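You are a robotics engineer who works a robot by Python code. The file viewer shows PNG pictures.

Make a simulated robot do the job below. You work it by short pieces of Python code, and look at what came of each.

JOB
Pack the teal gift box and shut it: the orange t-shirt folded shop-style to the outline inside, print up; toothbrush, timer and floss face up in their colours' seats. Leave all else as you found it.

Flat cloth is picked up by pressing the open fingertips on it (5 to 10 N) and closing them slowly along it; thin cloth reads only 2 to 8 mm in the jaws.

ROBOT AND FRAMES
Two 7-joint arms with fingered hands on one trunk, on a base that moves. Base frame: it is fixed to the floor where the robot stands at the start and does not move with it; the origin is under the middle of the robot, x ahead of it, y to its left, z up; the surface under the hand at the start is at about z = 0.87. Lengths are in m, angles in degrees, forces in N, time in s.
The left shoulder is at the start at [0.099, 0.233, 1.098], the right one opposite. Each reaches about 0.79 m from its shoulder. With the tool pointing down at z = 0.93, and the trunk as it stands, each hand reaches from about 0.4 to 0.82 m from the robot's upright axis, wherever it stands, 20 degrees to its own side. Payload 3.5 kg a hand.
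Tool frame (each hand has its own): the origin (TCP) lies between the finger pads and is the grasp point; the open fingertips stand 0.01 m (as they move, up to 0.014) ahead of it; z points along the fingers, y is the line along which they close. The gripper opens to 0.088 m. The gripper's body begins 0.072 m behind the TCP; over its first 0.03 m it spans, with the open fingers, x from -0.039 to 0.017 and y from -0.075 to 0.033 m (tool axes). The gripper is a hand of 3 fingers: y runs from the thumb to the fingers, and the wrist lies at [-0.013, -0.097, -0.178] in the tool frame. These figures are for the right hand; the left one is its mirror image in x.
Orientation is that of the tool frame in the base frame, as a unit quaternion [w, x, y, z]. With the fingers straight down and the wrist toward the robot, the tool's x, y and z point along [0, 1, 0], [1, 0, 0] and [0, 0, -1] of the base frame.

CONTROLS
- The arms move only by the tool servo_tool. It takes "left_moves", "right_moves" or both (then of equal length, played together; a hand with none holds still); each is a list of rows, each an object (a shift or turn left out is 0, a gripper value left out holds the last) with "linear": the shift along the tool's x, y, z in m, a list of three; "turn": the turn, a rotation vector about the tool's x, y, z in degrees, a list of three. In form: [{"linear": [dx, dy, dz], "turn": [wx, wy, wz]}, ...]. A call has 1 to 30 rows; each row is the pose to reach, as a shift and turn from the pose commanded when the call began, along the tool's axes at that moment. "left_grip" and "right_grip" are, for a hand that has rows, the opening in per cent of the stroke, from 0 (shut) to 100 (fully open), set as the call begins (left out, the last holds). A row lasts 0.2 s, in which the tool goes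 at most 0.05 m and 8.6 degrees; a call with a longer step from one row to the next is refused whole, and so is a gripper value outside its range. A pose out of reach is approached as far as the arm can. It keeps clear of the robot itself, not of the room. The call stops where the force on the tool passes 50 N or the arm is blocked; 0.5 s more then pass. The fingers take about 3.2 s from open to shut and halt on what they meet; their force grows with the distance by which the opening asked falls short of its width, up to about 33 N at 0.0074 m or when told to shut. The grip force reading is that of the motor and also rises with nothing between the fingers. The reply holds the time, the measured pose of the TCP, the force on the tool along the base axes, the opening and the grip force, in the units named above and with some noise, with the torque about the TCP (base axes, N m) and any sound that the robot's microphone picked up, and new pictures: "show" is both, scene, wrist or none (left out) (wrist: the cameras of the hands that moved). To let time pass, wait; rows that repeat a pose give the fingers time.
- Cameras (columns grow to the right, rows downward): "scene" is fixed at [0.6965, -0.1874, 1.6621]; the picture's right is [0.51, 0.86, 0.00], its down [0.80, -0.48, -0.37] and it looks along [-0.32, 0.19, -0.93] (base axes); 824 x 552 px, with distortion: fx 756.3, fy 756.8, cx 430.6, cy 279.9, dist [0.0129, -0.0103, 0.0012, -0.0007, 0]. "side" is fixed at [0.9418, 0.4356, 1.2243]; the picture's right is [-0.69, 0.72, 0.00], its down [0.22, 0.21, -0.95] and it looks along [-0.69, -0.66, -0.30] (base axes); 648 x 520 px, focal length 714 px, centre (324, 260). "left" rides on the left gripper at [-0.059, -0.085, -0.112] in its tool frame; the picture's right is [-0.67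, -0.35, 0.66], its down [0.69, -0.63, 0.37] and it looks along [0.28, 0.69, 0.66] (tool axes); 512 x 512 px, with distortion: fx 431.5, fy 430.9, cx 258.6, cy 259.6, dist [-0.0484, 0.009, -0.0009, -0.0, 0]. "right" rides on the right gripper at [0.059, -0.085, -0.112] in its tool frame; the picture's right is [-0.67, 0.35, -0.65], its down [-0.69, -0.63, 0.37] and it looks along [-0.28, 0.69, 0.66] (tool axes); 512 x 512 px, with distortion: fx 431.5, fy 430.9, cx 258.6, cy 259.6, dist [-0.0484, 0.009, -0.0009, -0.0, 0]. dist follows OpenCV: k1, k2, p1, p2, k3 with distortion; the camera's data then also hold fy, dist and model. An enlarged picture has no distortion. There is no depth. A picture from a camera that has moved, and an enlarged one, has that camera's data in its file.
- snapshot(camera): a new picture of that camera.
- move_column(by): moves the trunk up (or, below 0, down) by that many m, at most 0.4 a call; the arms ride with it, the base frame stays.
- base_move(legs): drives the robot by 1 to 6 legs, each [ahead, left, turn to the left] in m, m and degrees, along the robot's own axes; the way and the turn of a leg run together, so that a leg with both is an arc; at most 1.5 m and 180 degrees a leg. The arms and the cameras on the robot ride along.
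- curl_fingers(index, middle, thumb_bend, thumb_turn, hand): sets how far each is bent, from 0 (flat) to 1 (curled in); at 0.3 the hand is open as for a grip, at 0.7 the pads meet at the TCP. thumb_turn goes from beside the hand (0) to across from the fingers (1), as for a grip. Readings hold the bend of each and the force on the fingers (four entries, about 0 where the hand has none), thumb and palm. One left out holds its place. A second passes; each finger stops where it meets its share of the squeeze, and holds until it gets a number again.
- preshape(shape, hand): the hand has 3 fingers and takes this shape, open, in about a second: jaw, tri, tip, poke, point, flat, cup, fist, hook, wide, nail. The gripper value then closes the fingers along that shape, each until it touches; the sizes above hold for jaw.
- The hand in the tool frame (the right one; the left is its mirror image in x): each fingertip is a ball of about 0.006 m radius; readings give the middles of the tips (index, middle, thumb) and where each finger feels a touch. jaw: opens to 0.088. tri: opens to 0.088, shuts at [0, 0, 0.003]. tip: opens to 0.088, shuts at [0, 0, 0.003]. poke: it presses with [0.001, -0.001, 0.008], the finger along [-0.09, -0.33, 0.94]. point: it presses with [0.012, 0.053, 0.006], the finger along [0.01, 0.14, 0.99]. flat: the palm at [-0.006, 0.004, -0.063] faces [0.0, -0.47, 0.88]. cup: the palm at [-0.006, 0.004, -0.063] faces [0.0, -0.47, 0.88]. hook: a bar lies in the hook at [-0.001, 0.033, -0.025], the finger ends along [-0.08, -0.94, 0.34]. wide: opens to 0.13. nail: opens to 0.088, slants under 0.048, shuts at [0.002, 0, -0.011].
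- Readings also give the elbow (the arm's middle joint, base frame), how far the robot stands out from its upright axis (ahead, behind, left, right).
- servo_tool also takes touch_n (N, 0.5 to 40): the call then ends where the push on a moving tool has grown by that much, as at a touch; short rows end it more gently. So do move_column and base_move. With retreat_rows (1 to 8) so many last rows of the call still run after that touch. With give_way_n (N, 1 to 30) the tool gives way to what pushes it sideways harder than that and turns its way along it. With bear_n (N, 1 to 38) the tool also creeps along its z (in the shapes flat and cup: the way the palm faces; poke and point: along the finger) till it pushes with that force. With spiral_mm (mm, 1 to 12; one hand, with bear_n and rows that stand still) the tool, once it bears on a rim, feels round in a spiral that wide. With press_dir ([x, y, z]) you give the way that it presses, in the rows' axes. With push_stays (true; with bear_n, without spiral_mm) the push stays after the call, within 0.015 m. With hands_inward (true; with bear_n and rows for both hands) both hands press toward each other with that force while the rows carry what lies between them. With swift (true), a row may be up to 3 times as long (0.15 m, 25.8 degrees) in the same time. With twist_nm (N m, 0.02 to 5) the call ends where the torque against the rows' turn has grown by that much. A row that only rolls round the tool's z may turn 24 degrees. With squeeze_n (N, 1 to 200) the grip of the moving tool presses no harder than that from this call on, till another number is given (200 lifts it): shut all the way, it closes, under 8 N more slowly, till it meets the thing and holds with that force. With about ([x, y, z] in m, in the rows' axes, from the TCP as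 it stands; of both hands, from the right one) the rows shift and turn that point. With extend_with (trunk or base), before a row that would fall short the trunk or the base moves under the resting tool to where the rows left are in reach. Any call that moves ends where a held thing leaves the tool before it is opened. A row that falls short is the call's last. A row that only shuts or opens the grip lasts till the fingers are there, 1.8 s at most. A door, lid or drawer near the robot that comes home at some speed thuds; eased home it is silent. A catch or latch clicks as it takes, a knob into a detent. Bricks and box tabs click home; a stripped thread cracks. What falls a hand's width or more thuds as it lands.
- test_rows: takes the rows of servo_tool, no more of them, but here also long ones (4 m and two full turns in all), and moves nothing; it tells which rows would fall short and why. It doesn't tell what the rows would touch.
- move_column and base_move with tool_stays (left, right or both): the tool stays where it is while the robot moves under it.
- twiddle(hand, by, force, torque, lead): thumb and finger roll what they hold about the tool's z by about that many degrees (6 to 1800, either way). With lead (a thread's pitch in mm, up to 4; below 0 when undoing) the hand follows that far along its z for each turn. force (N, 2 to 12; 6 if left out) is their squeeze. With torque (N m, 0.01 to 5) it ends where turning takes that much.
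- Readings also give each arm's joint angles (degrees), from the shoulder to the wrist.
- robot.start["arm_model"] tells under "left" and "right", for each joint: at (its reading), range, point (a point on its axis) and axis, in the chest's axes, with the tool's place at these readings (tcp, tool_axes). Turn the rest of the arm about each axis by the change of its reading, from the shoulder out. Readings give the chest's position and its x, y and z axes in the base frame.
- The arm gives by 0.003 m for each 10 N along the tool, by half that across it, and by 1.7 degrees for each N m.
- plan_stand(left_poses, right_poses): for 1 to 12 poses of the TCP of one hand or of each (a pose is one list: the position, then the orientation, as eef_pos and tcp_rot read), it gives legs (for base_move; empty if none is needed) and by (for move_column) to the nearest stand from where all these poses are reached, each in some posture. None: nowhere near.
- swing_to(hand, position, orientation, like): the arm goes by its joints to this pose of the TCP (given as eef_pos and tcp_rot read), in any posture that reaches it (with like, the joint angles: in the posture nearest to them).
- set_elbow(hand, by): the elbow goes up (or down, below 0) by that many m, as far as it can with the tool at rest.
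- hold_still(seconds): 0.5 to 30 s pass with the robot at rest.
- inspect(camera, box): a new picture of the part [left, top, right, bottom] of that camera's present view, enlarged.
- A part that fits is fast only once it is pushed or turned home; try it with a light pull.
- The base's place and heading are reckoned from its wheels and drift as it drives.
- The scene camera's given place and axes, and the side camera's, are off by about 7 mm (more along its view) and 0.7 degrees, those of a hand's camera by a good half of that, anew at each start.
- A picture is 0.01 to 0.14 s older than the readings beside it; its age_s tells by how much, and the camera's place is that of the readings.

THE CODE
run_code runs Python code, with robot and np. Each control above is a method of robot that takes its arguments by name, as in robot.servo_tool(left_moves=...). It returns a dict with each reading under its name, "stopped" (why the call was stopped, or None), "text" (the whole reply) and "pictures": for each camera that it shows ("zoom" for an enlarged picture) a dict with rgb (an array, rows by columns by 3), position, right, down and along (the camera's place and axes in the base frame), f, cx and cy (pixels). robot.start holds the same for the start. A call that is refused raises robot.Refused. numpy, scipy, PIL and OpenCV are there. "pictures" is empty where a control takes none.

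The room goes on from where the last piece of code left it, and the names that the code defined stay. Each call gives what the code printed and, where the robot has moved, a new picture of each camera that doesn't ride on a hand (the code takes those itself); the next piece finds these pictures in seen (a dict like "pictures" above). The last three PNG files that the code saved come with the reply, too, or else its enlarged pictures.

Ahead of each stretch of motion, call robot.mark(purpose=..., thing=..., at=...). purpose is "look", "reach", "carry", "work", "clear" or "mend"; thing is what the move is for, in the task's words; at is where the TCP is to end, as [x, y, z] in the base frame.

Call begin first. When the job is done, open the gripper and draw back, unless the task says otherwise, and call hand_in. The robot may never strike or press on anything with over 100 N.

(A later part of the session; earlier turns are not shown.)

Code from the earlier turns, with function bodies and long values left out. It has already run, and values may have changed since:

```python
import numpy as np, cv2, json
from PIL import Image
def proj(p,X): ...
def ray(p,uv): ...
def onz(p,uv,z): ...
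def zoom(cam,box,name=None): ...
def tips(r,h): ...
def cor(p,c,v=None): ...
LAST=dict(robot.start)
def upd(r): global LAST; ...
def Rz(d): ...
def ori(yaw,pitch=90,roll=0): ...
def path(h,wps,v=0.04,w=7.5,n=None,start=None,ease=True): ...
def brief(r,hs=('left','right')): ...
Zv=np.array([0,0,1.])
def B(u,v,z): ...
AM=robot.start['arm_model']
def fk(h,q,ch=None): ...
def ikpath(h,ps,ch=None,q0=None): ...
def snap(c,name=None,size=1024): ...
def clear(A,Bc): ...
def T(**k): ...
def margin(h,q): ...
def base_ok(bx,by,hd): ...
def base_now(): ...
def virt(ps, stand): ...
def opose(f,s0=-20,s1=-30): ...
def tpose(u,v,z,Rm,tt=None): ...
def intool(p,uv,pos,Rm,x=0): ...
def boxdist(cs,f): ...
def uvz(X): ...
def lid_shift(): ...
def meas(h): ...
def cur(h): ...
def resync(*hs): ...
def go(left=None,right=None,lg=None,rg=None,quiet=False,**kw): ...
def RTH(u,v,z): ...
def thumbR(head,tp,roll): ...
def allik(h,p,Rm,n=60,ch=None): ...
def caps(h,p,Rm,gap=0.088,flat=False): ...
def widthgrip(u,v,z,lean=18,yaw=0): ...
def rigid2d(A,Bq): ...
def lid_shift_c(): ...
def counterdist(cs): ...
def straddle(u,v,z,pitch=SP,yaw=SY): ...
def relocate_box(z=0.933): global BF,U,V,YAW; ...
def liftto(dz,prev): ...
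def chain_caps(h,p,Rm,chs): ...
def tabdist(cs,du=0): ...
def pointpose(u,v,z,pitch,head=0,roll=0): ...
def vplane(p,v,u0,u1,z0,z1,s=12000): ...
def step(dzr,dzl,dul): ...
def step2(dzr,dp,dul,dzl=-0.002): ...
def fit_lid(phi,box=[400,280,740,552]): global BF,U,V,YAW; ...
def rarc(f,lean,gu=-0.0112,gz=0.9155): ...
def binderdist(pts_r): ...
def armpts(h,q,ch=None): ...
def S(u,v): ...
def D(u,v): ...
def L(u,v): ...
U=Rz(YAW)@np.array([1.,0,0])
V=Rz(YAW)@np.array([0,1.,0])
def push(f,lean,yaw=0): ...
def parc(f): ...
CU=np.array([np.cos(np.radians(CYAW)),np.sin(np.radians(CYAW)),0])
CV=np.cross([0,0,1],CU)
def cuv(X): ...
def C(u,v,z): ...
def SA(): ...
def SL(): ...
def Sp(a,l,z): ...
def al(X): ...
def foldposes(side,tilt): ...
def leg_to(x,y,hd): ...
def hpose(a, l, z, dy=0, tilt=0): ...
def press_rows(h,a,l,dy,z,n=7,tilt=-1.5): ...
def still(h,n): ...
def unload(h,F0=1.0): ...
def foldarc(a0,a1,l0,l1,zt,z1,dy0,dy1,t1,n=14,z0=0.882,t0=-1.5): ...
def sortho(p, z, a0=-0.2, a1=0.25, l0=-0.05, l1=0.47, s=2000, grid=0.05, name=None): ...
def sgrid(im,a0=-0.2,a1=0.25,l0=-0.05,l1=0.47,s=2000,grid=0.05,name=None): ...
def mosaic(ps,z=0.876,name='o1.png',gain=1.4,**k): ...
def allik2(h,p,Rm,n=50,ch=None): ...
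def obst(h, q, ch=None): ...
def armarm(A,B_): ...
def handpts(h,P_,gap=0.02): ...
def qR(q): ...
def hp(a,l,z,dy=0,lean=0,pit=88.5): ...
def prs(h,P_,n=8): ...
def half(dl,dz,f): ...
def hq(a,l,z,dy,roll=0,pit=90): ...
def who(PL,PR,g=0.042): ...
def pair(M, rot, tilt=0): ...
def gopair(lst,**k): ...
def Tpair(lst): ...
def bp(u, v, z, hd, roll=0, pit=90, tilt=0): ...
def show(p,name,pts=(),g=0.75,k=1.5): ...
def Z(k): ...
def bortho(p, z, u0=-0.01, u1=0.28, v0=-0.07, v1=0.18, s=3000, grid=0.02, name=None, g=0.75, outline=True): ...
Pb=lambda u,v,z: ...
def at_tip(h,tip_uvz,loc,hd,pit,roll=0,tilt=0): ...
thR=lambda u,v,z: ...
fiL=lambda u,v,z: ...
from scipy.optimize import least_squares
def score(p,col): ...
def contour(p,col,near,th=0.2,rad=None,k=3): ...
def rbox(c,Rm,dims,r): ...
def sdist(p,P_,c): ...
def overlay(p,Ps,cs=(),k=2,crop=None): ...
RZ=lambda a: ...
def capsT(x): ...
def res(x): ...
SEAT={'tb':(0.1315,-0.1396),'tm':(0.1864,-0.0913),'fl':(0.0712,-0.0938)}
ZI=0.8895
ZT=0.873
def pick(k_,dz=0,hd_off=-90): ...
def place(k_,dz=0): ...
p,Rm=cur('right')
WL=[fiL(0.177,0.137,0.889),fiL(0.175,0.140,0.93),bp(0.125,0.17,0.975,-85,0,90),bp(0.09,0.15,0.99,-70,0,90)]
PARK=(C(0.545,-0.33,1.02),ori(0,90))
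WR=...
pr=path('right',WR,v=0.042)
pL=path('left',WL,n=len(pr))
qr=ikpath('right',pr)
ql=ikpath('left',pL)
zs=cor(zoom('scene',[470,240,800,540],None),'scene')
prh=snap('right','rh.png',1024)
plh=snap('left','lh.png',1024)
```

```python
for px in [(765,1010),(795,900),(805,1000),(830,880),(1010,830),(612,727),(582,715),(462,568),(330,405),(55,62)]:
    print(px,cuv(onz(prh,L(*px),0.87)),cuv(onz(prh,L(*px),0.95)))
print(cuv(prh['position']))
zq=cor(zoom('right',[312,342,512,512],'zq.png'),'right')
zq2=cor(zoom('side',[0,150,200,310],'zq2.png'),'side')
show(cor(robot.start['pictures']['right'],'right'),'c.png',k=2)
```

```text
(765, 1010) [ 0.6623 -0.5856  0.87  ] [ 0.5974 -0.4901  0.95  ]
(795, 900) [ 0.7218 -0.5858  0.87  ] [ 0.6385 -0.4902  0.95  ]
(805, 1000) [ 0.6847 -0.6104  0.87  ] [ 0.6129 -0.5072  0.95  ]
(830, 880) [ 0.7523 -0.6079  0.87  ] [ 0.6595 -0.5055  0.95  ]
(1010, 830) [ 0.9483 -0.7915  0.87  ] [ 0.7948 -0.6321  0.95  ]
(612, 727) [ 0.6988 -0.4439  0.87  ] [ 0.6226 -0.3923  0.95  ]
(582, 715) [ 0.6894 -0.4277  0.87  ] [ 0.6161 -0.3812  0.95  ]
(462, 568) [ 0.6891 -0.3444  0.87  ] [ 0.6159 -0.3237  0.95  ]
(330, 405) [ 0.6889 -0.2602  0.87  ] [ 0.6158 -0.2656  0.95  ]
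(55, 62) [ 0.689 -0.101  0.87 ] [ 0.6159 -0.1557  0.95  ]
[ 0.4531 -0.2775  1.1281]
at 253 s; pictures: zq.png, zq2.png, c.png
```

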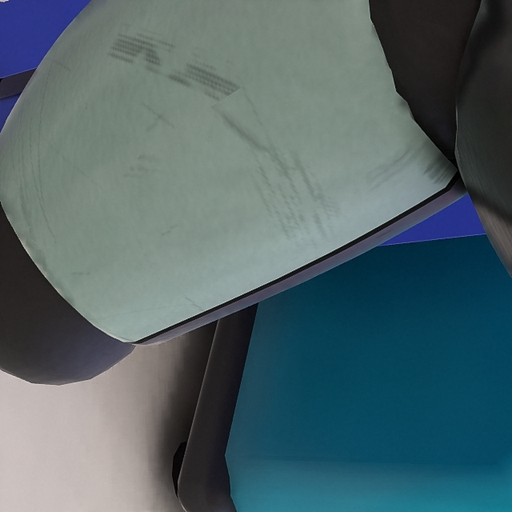

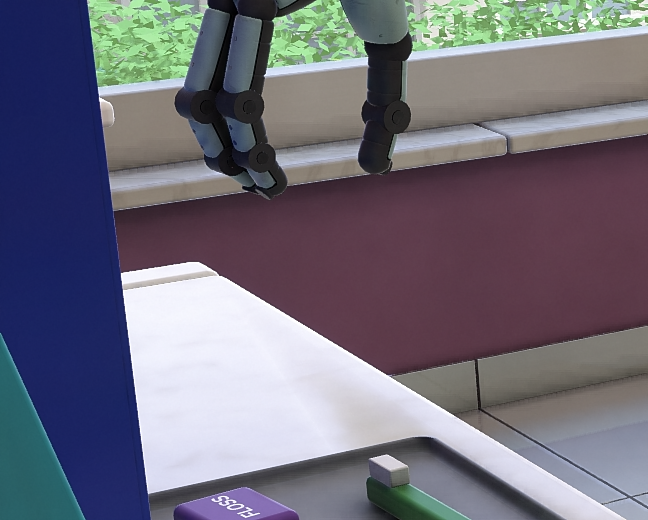

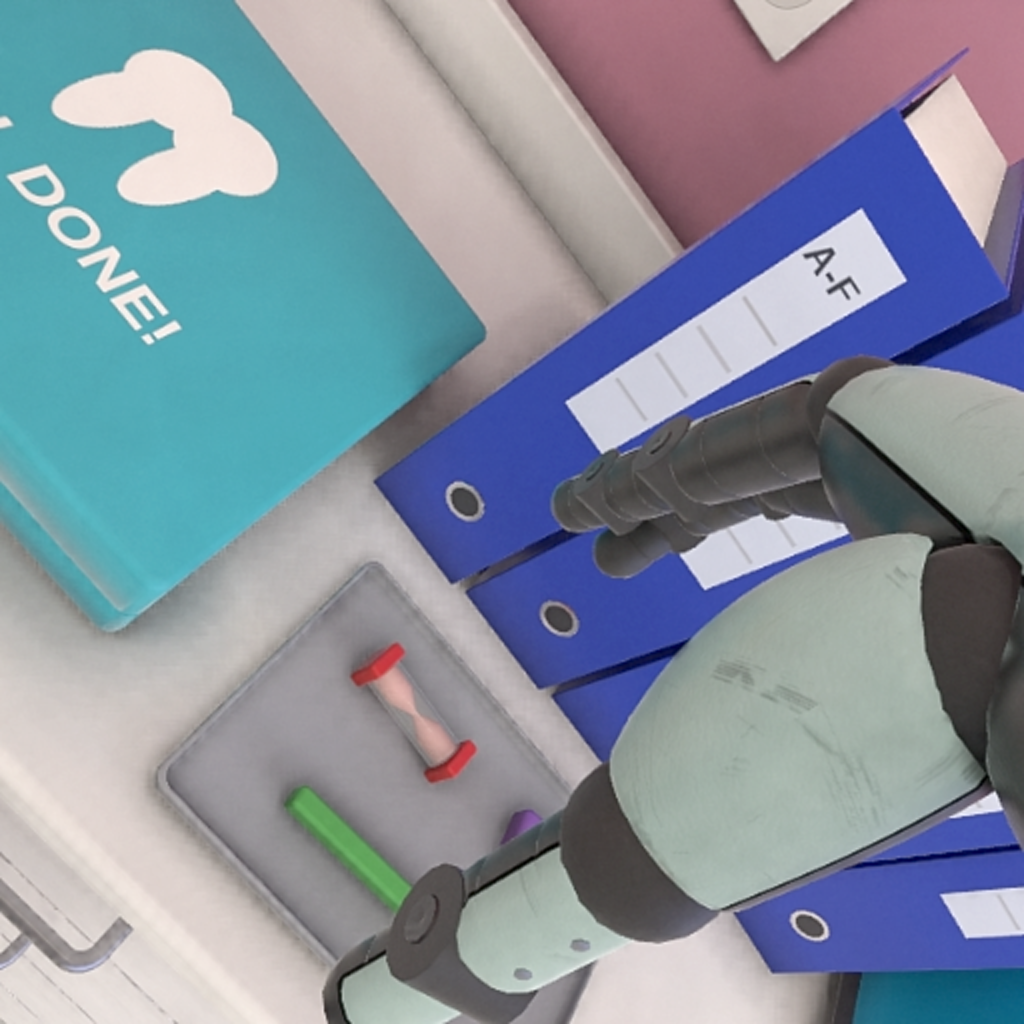

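```python
d=ray(zq2,(112,112))
for cv_ in (-0.55,-0.6,-0.7,-0.8,-1.0,-1.3,-1.6):
    t=(cv_-zq2['position']@CV)/(d@CV); print(cuv(zq2['position']+t*d), 'size',round(28/zq2['f']*t,3))
zq3=cor(zoom('side',[0,155,80,215],'zq3.png'),'side')
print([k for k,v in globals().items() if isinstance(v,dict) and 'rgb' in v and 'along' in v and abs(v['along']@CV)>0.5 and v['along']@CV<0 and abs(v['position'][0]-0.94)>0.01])
```

```text
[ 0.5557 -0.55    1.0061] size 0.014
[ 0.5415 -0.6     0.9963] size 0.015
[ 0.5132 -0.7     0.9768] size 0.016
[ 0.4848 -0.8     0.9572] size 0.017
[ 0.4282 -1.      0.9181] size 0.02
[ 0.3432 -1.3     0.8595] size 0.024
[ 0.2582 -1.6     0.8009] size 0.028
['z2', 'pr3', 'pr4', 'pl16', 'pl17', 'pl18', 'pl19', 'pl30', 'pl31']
at 253 s; pictures: zq3.png
```

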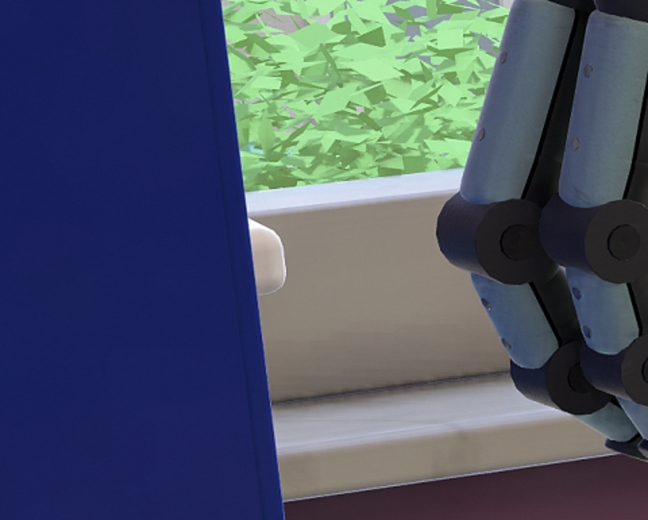

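```python
cand=[]
for k_,v_ in list(globals().items()):
    if isinstance(v_,dict) and 'rgb' in v_ and 'along' in v_:
        X=C(0.54,-0.65,0.98)
        if (X-v_['position'])@v_['along']>0.1:
            uv=proj(v_,X)[0]; H_,W_=v_['rgb'].shape[:2]
            if -40<uv[0]<W_+40 and -40<uv[1]<H_+40 and abs(v_['position'][0]-0.9427)>0.01: cand.append(k_); print(k_,cuv(v_['position']),uv.round())
ims=[]
for k_ in cand[:6]:
    p_=globals()[k_]; im=cv2.resize(np.ascontiguousarray(p_['rgb']),(512,512))
    for cv_ in (-0.55,-0.6,-0.7,-0.8,-1.0,-1.3,-1.6):
        t=(cv_-zq2['position']@CV)/(d@CV); uv=proj(p_,zq2['position']+t*d)[0]*[512/p_['rgb'].shape[1],512/p_['rgb'].shape[0]]; cv2.circle(im,(int(uv[0]),int(uv[1])),3,(0,255,0),1)
    ims.append(im)
if ims:
    while len(ims)%3: ims.append(np.zeros_like(ims[0]))
    Image.fromarray(np.vstack([np.hstack(ims[i:i+3]) for i in range(0,len(ims),3)])).save('a.png')
```

```text
at 253 s; pictures: none, as the robot has not moved
```

```python
for cv_,hd in ((-0.09,-17),(-0.11,-17)):
    st=C(0.10,cv_,0); stand=(st[0],st[1],hd); print('stand',cv_,hd)
    b0,h0=base_now(); ride=lambda X: np.array([st[0],st[1],0])+Rz(hd-h0)@(X-b0)
    q=np.array(LAST['left_joint angles']); P0=(ride(cur('left')[0]),Rz(hd-h0)@cur('left')[1])
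    print(' left rides to',uvz(P0[0]),' right pts max CU',max((ride(p_)@CU+r_,ride(p_)@CV) for p_,r_ in armpts('right',LAST['right_joint angles'])))
    for k_ in SEAT:
        seq=[pick(k_,0.06),pick(k_),pick(k_,0.06),place(k_,0.06),place(k_),place(k_,0.06)]
        pp=path('left',seq,ease=False,start=P0); P0=seq[-1]
        qs=ikpath('left',virt(pp,stand),q0=q); i0=int(np.argmin([p[0][2] for p in pp]))
        print('  ',k_,'err',round(max(e for _,e in qs),4),'margin',round(min(margin('left',q_) for q_,_ in qs)),np.round(qs[i0][0]),np.round(qs[-1][0])); q=qs[-1][0]
print(AM['left']['range'])
```

```text
stand -0.09 -17
 left rides to [ 0.0786 -0.1481  0.99  ]  right pts max CU (np.float64(0.5182221739528596), np.float64(-0.6114236591557843))
   tb err 0.0003 margin 16 [ 116.   17.  -89.   99.  103. -110.  156.] [ 79.  63. -49. 103. 126. -80.   0.]
   tm err 0.0002 margin 29 [ 108.   30.  -84.  103.   92. -103.  135.] [ 80.  66. -51.  90. 135. -84. -13.]
   fl err 0.0003 margin 18 [ 117.    6.  -91.   70.  102. -102.  140.] [ 83.  81. -59. 120. 129. -66.  -3.]
stand -0.11 -17
 left rides to [ 0.0773 -0.1681  0.99  ]  right pts max CU (np.float64(0.5182221739528596), np.float64(-0.6314236591557842))
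   tb err 0.0002 margin 14 [ 116.   20.  -89.  104.  103. -111.  158.] [ 78.  67. -49. 104. 128. -80.  -3.]
   tm err 0.0002 margin 27 [ 107.   34.  -84.  107.   91. -104.  136.] [ 79.  69. -50.  90. 137. -85. -16.]
   fl err 0.0003 margin 17 [ 116.   10.  -91.   76.  101. -102.  142.] [ 81.  84. -58. 121. 132. -66.  -8.]
[[-66.0, 170.0], [-23.0, 147.0], [-147.0, 147.0], [2.0, 144.0], [-164.0, 164.0], [-164.0, 164.0], [-172.0, 172.0]]
at 253 s; pictures: none, as the robot has not moved
```

```python
st=C(0.10,-0.09,0); leg=leg_to(st[0],st[1],-17); print(leg)
robot.mark(purpose='reach',thing='toothbrush',at=[float(x) for x in pick('tb')[0]])
r=upd(robot.base_move(legs=[leg])); brief(r); resync('left'); resync('right')
print(base_now())
plh=snap('left','lh.png',1024); prh=snap('right','rh.png',1024)
```

```text
[0.015194065879423483, -0.22478540670043634, -8.9]
t 254.9 stopped: None
  left [ 0.5631 -0.1349  0.99  ] F [0.1, 3.4, 1.4] gap 0.0664 grip 0.0 ff [0.1, 0.1, 0.0, 0.1, 0.1, 0.0] q [80.4, 66.8, -45.2, 119.9, 115.4, -81.7, 32.5]
  right [ 0.37   -0.6747  1.0183] F [1.2, 0.0, -0.1] gap 0.0359 grip 0.1 ff [0.0, 0.1, 0.0, 0.0, 0.0, 0.0] q [136.6, 125.2, -113.6, 112.3, 118.4, -74.0, 25.8]
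(array([ 0.0902, -0.0906,  0.    ]), -17.4)
at 255 s; pictures: scene, side, lh.png, rh.png
```

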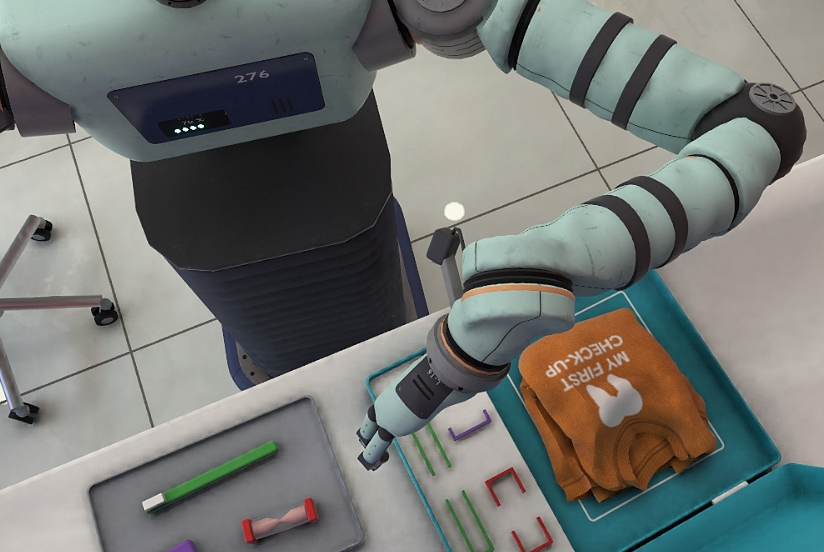

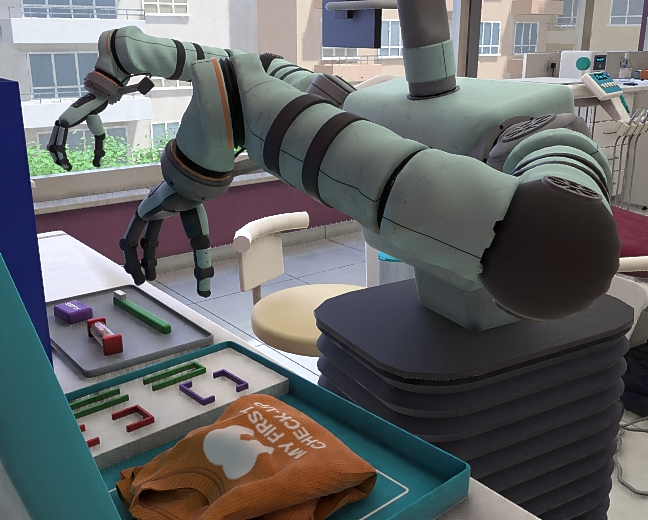

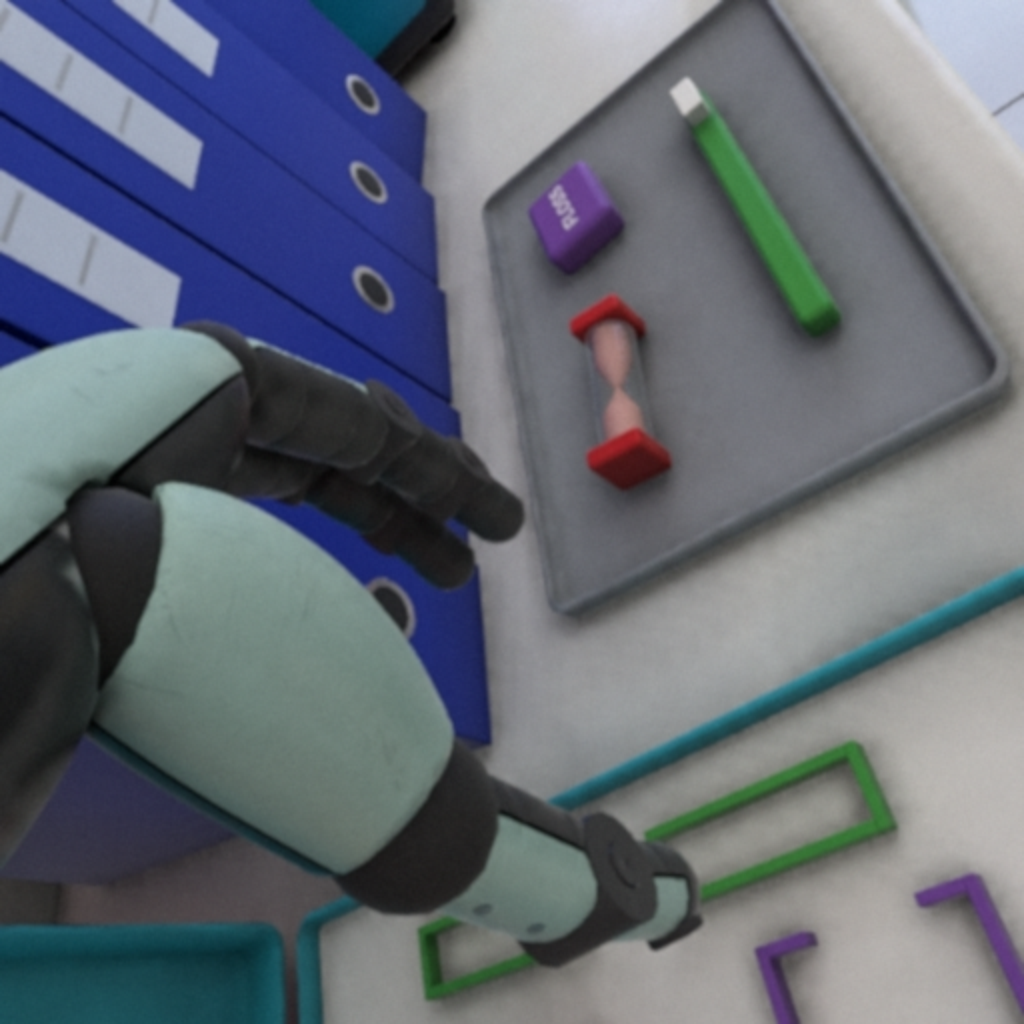

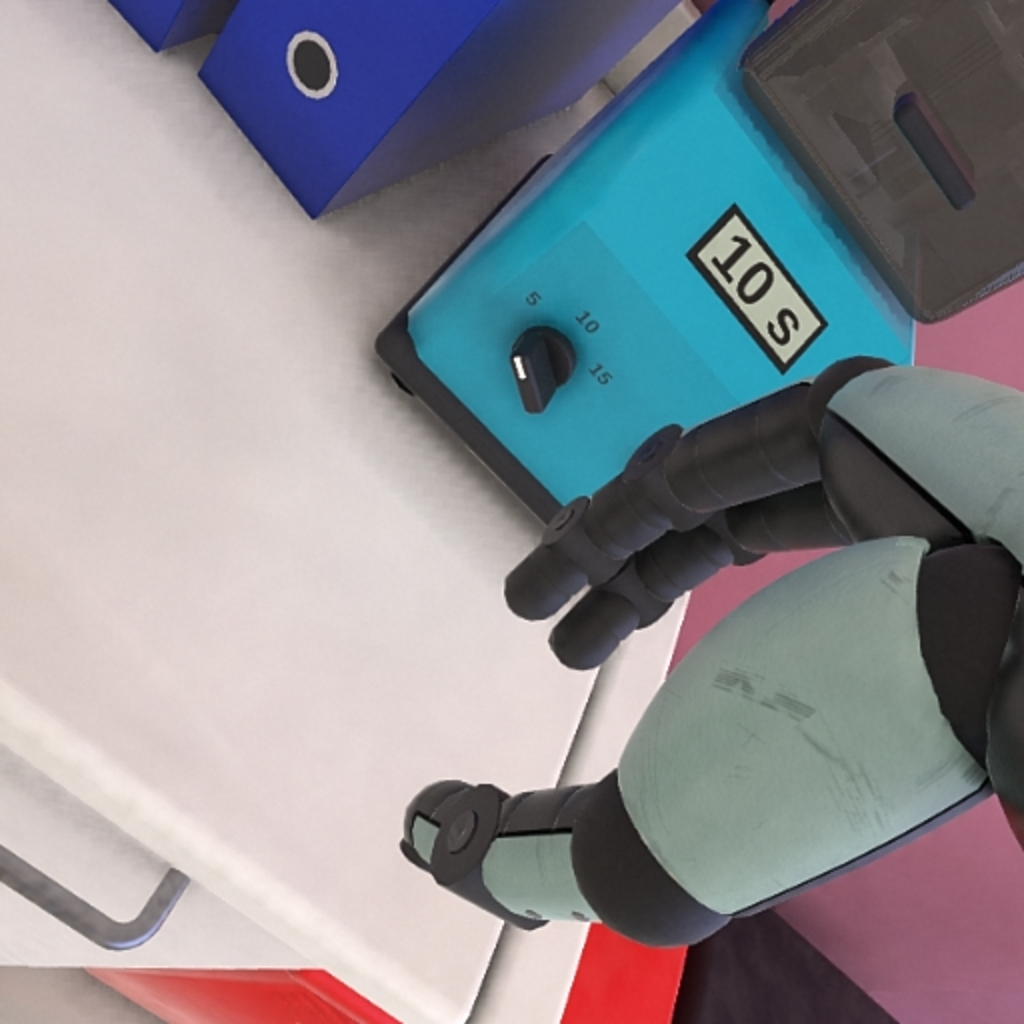

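```python
r=upd(robot.preshape(shape='tip',hand='left')); brief(r,['left'])
p,Rm=meas('left'); print([(Rm.T@(t-p)).round(4) for t in tips(LAST,'left')])
plh=snap('left',None)
Ptb=rbox([0.484,-0.329,ZT+0.005],RZ(84.7),(0.14,0.012,0.010),0.0025)
Pfl=rbox([0.5438,-0.3935,ZT+0.008],RZ(89.5),(0.044,0.034,0.016),0.004)
def Ptm(c,Rm): return [rbox(np.array(c)+s*Rm[:,0]*0.0315,Rm,(0.007,0.022,0.022),0.0018) for s in (1,-1)]
SD={'tb':(0.143,0.015),'tm':(0.073,0.025),'fl':(0.047,0.037)}
def rails(k_):
    u0,v0=SEAT[k_]; l,w=SD[k_]; Rb=np.c_[U,V,Zv]; out=[]
    for s in (1,-1):
        out.append(rbox(B(u0+s*(l/2+0.0015),v0,ZI+0.003),Rb,(0.003,w+0.006,0.006),0.0003))
        for t in (1,-1): out.append(rbox(B(u0+s*(0.013+l/2)/2,v0+t*(w/2+0.0015),ZI+0.003),Rb,(l/2-0.013,0.003,0.006),0.0003))
    return out
Image.fromarray(overlay(plh,[Ptb,Pfl]+Ptm([0.5578,-0.289,ZT+0.011],RZ(76.9))+rails('tb')+rails('fl'),k=2.4)).save('a.png')
zq=cor(zoom('side',[80,180,260,320],'zq.png'),'side')
zq1=cor(zoom('scene',[320,350,500,490],'zq1.png'),'scene')
```

```text
t 255.8 stopped: None
  left [ 0.5635 -0.1333  0.9899] F [0.0, 1.2, 1.6] gap 0.084 grip 0.1 ff [0.0, 0.1, 0.0, 0.0, 0.0, 0.0] q [80.4, 66.8, -45.2, 119.9, 115.4, -81.7, 32.5]
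[array([-0.0011,  0.0454,  0.0034]), array([ 0.0071, -0.0037, -0.035 ]), array([ 0.0002, -0.0498,  0.0006])]
at 256 s; pictures: scene, side, a.png, zq.png, zq1.png
```

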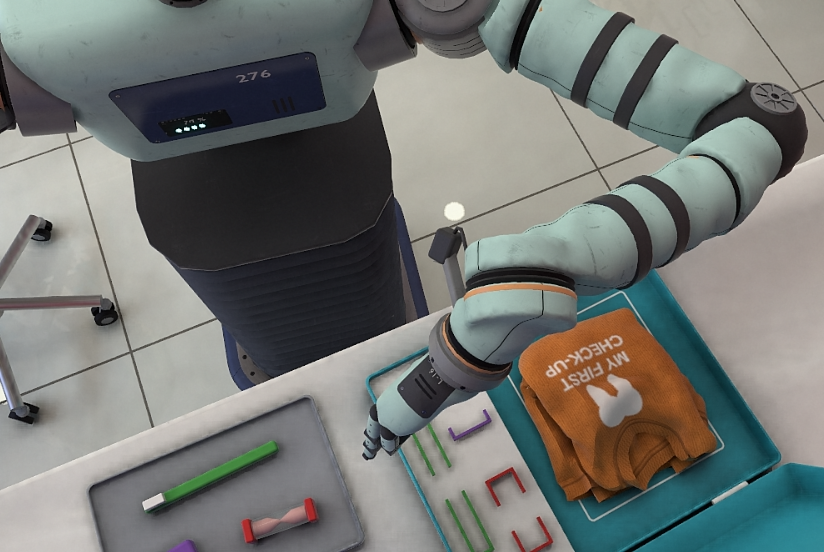

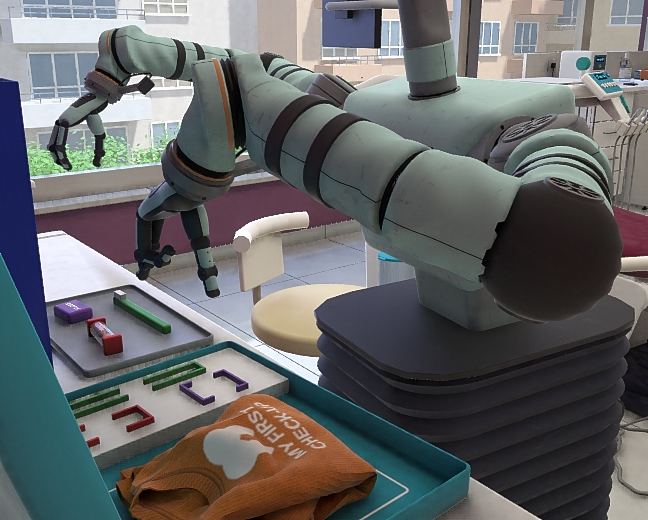

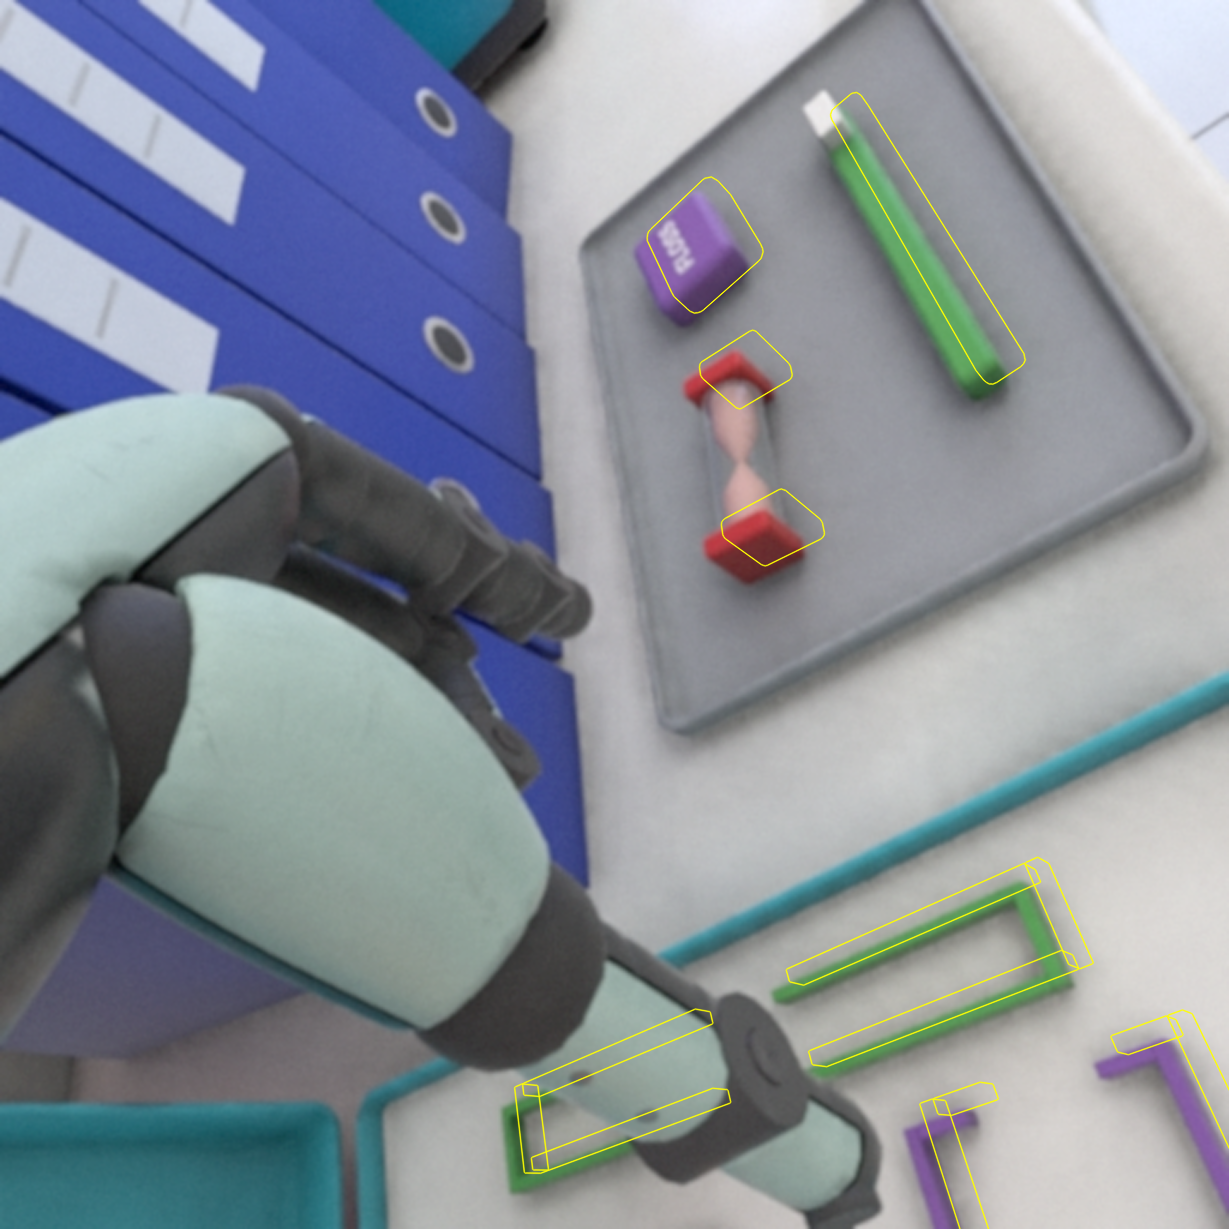

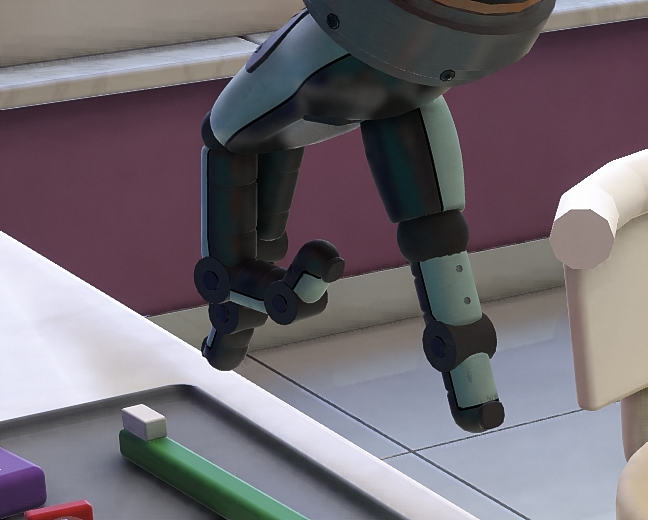

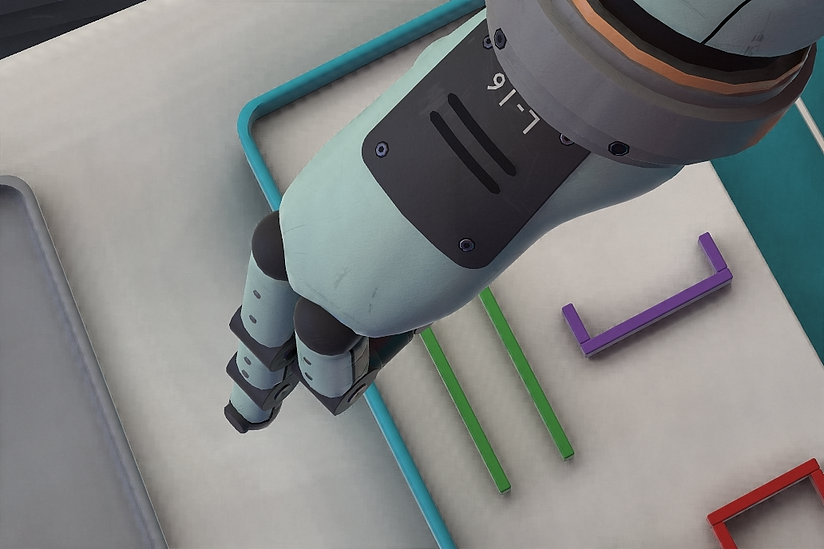

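```python
DR=np.zeros(4)  # dx,dy,dz,dtheta about PIV: world -> robot frame
PIV=np.array([0.57,-0.2,0])
def w2r(X,D_=None):
    D_=DR if D_ is None else D_; return (np.array(X)-PIV)@RZ(D_[3]).T+PIV+D_[:3]
def r2w(X,D_=None):
    D_=DR if D_ is None else D_; return (np.array(X)-PIV-D_[:3])@RZ(D_[3])+PIV
def camw(p,D_=None):  # hand camera expressed in the world frame
    D_=DR if D_ is None else D_; q=dict(p); q['position']=r2w(p['position'],D_); Rm=RZ(D_[3]).T
    for k_ in ('right','down','along'): q[k_]=Rm@p[k_]
    return q
def allcont(p,col,th,k=3,minlen=25):
    sc=cv2.resize(score(p,col),None,fx=k,fy=k,interpolation=cv2.INTER_CUBIC); m=(sc>th).astype(np.uint8)
    cs,_=cv2.findContours(m,cv2.RETR_LIST,cv2.CHAIN_APPROX_NONE)
    cs=[(c[::k*2,0,:]+.5)/k-.5 for c in cs if len(c)>minlen*k]
    if not cs: return np.zeros((0,2))
    c=np.vstack(cs); H_,W_=p['rgb'].shape[:2]
    return c[(c[:,0]>2)&(c[:,1]>2)&(c[:,0]<W_-3)&(c[:,1]<H_-3)]
def sdu(p,Ps,c):
    Ps=[P_ for P_ in Ps if ((P_-p['position'])@p['along']).min()>0.02]
    return np.min([sdist(p,P_,c) for P_ in Ps],0)
def near(p,Ps,col,th,tol):
    c=allcont(p,col,th); return c[np.abs(sdu(p,Ps,c))<tol] if len(c) else c
OBJ={'tb':([Ptb],'green',0.16),'fl':([Pfl],'purple',0.16),'tm':(Ptm([0.5578,-0.289,ZT+0.011],RZ(76.9)),'red',0.27),'rtb':(rails('tb'),'green',0.2),'rfl':(rails('fl'),'purple',0.16),'rtm':(rails('tm'),'red',0.25)}
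def fitD(pics,names,D0,tol=3,fixz=False):
    obs=[(p,n_,near(camw(p,D0),*OBJ[n_],tol)) for p in pics for n_ in names]; obs=[o for o in obs if len(o[2])>10]
    def res(x): return np.concatenate([sdu(camw(p,x[:4]),OBJ[n_][0],c)-x[4+i] for i,(p,n_,c) in enumerate(obs)]+[x[4:]*1.0,[x[2]*(1e5 if fixz else 300)]])
    o=least_squares(res,np.r_[D0,np.zeros(len(obs))],loss='soft_l1',f_scale=0.3,x_scale=[1e-3]*3+[.3]+[.3]*len(obs))
    o=least_squares(res,o.x,loss='cauchy',f_scale=0.3,x_scale=[1e-3]*3+[.3]+[.3]*len(obs))
    print(o.x.round(4),np.median(abs(o.fun)).round(3),[(n_,len(c)) for _,n_,c in obs]); return o.x[:4],obs
D1,obs=fitD([plh],['tb','fl','tm','rtb','rfl'],np.array([0.004,0.006,0,0]),tol=6)
D1,obs=fitD([plh],['tb','fl','tm','rtb','rfl'],D1,tol=2)
plA=plh
Image.fromarray(overlay(camw(plh,D1),sum([OBJ[n_][0] for n_ in ['tb','fl','tm','rtb','rfl']],[]),[o[2] for o in obs],k=2.4)).save('a.png')
show(zq,'b.png',[r2w(t,D1) for t in tips(LAST,'left')],k=2); show(zq1,'c.png',[r2w(t,D1) for t in tips(LAST,'left')],k=1.5)
```

```text
[ 0.0056  0.0026  0.0012  0.3161  0.569  -0.1729 -0.0631 -0.3753 -0.1541] 0.117 [('tb', 126), ('fl', 72), ('tm', 85), ('rtb', 339), ('rfl', 143)]
[ 0.0056  0.0026  0.0012  0.3162  0.5714 -0.1682 -0.0453 -0.3754 -0.1541] 0.112 [('tb', 119), ('fl', 64), ('tm', 75), ('rtb', 338), ('rfl', 143)]
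at 256 s; pictures: a.png, b.png, c.png
```

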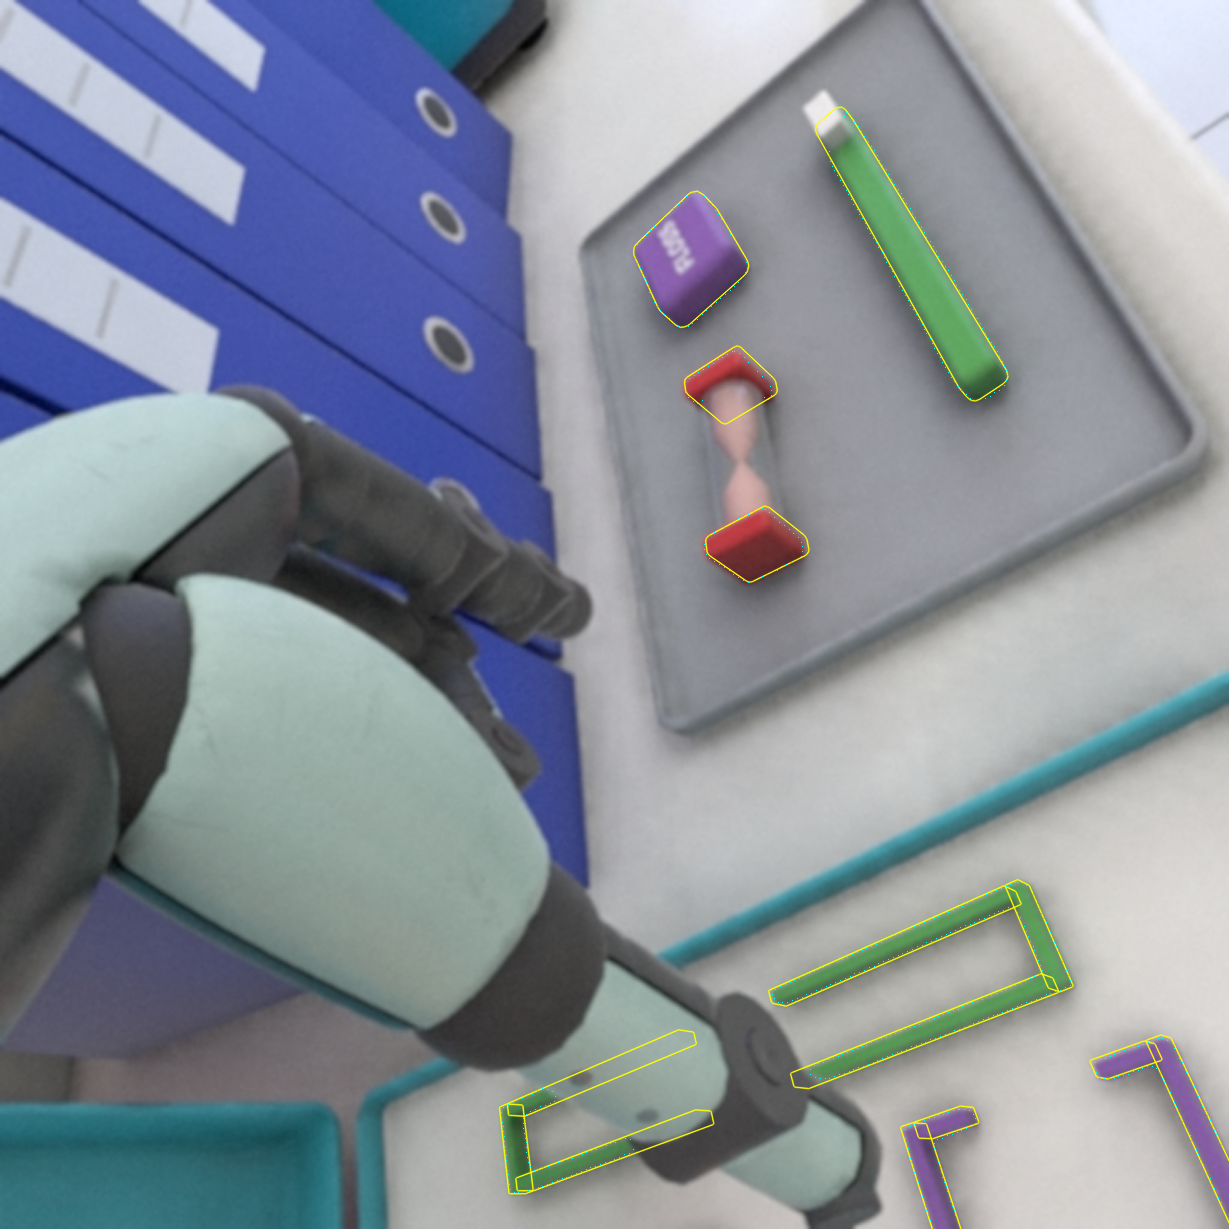

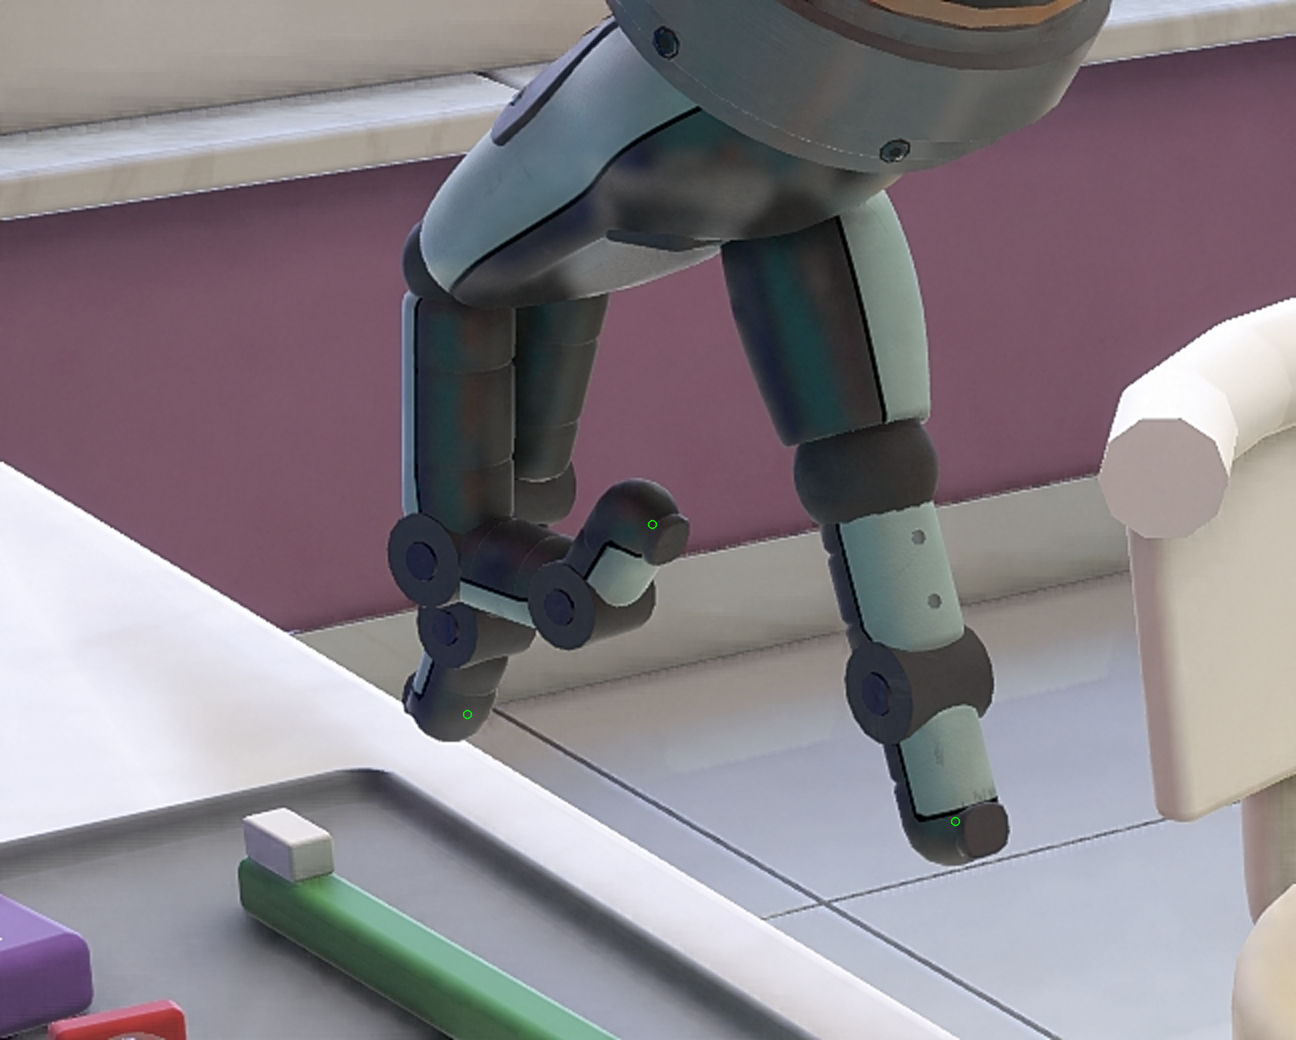

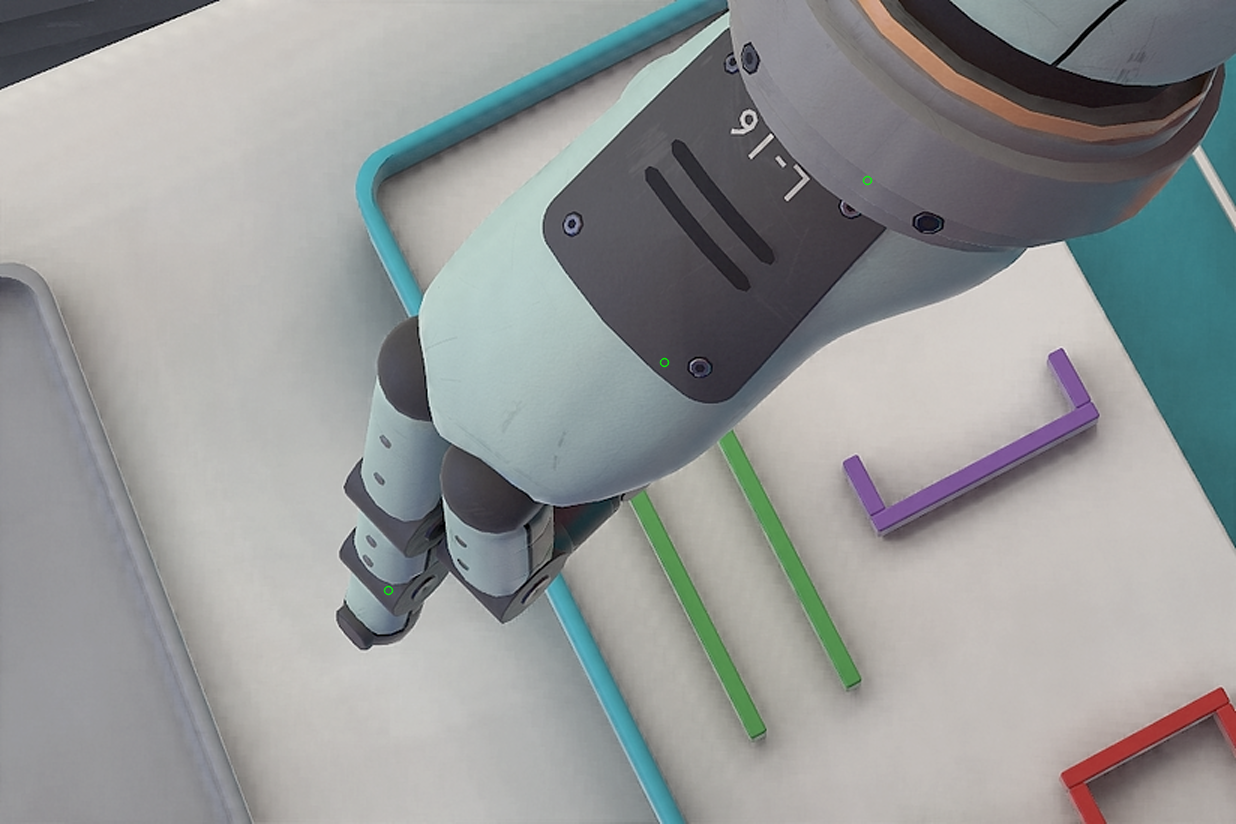

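```python
DR=np.array([0.0042,0.0026,0.0005,0.3])
def wp(P): return (w2r(P[0]),RZ(DR[3])@P[1])
resync('left')
W=[wp((np.array([0.505,-0.27,0.965]),ori(-25,90))),wp(pick('tb',0.032))]
pp=path('left',W,v=0.04,w=7.8)
print(len(pp),T(left=pp)); qs=ikpath('left',pp); print(np.round(qs[-1][0]),min(obst('left',q)['binder'] for q,_ in qs))
robot.mark(purpose='reach',thing='toothbrush',at=[float(x) for x in wp(pick('tb'))[0]])
r=go(left=pp,lg=30)
p,Rm=meas('left'); print([(Rm.T@(t-p)).round(4) for t in tips(LAST,'left')])
plB=snap('left',None); tipsB=tips(LAST,'left')
Image.fromarray(overlay(camw(plB),sum([OBJ[n_][0] for n_ in ['tb','fl','tm']],[]),k=2.4)).save('a.png')
zq=cor(zoom('side',[90,230,210,350],None),'side'); zq1=cor(zoom('scene',[120,400,300,540],None),'scene')
show(zq,'b.png',[r2w(t) for t in tipsB],k=2); show(zq1,'c.png',[r2w(t) for t in tipsB],k=1.5)
```

```text
12 every row is in reach
[ 116.   18.  -86.   98.  105. -113.  156.] 0.075
t 258.8 stopped: None
  left [ 0.4886 -0.3266  0.9163] F [-0.9, 2.1, 1.5] gap 0.0273 grip 0.1 ff [0.1, 0.0, 0.0, 0.0, 0.0, 0.1] q [117.1, 17.9, -86.6, 99.1, 105.7, -113.1, 156.5]
  > left joints allow a turn about the tool's z of: [180.0, -20.0]
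[array([0.0004, 0.0186, 0.0028]), array([ 0.0079, -0.0032, -0.039 ]), array([ 0.0007, -0.0204,  0.0017])]
at 259 s; pictures: scene, side, a.png, b.png, c.png
```

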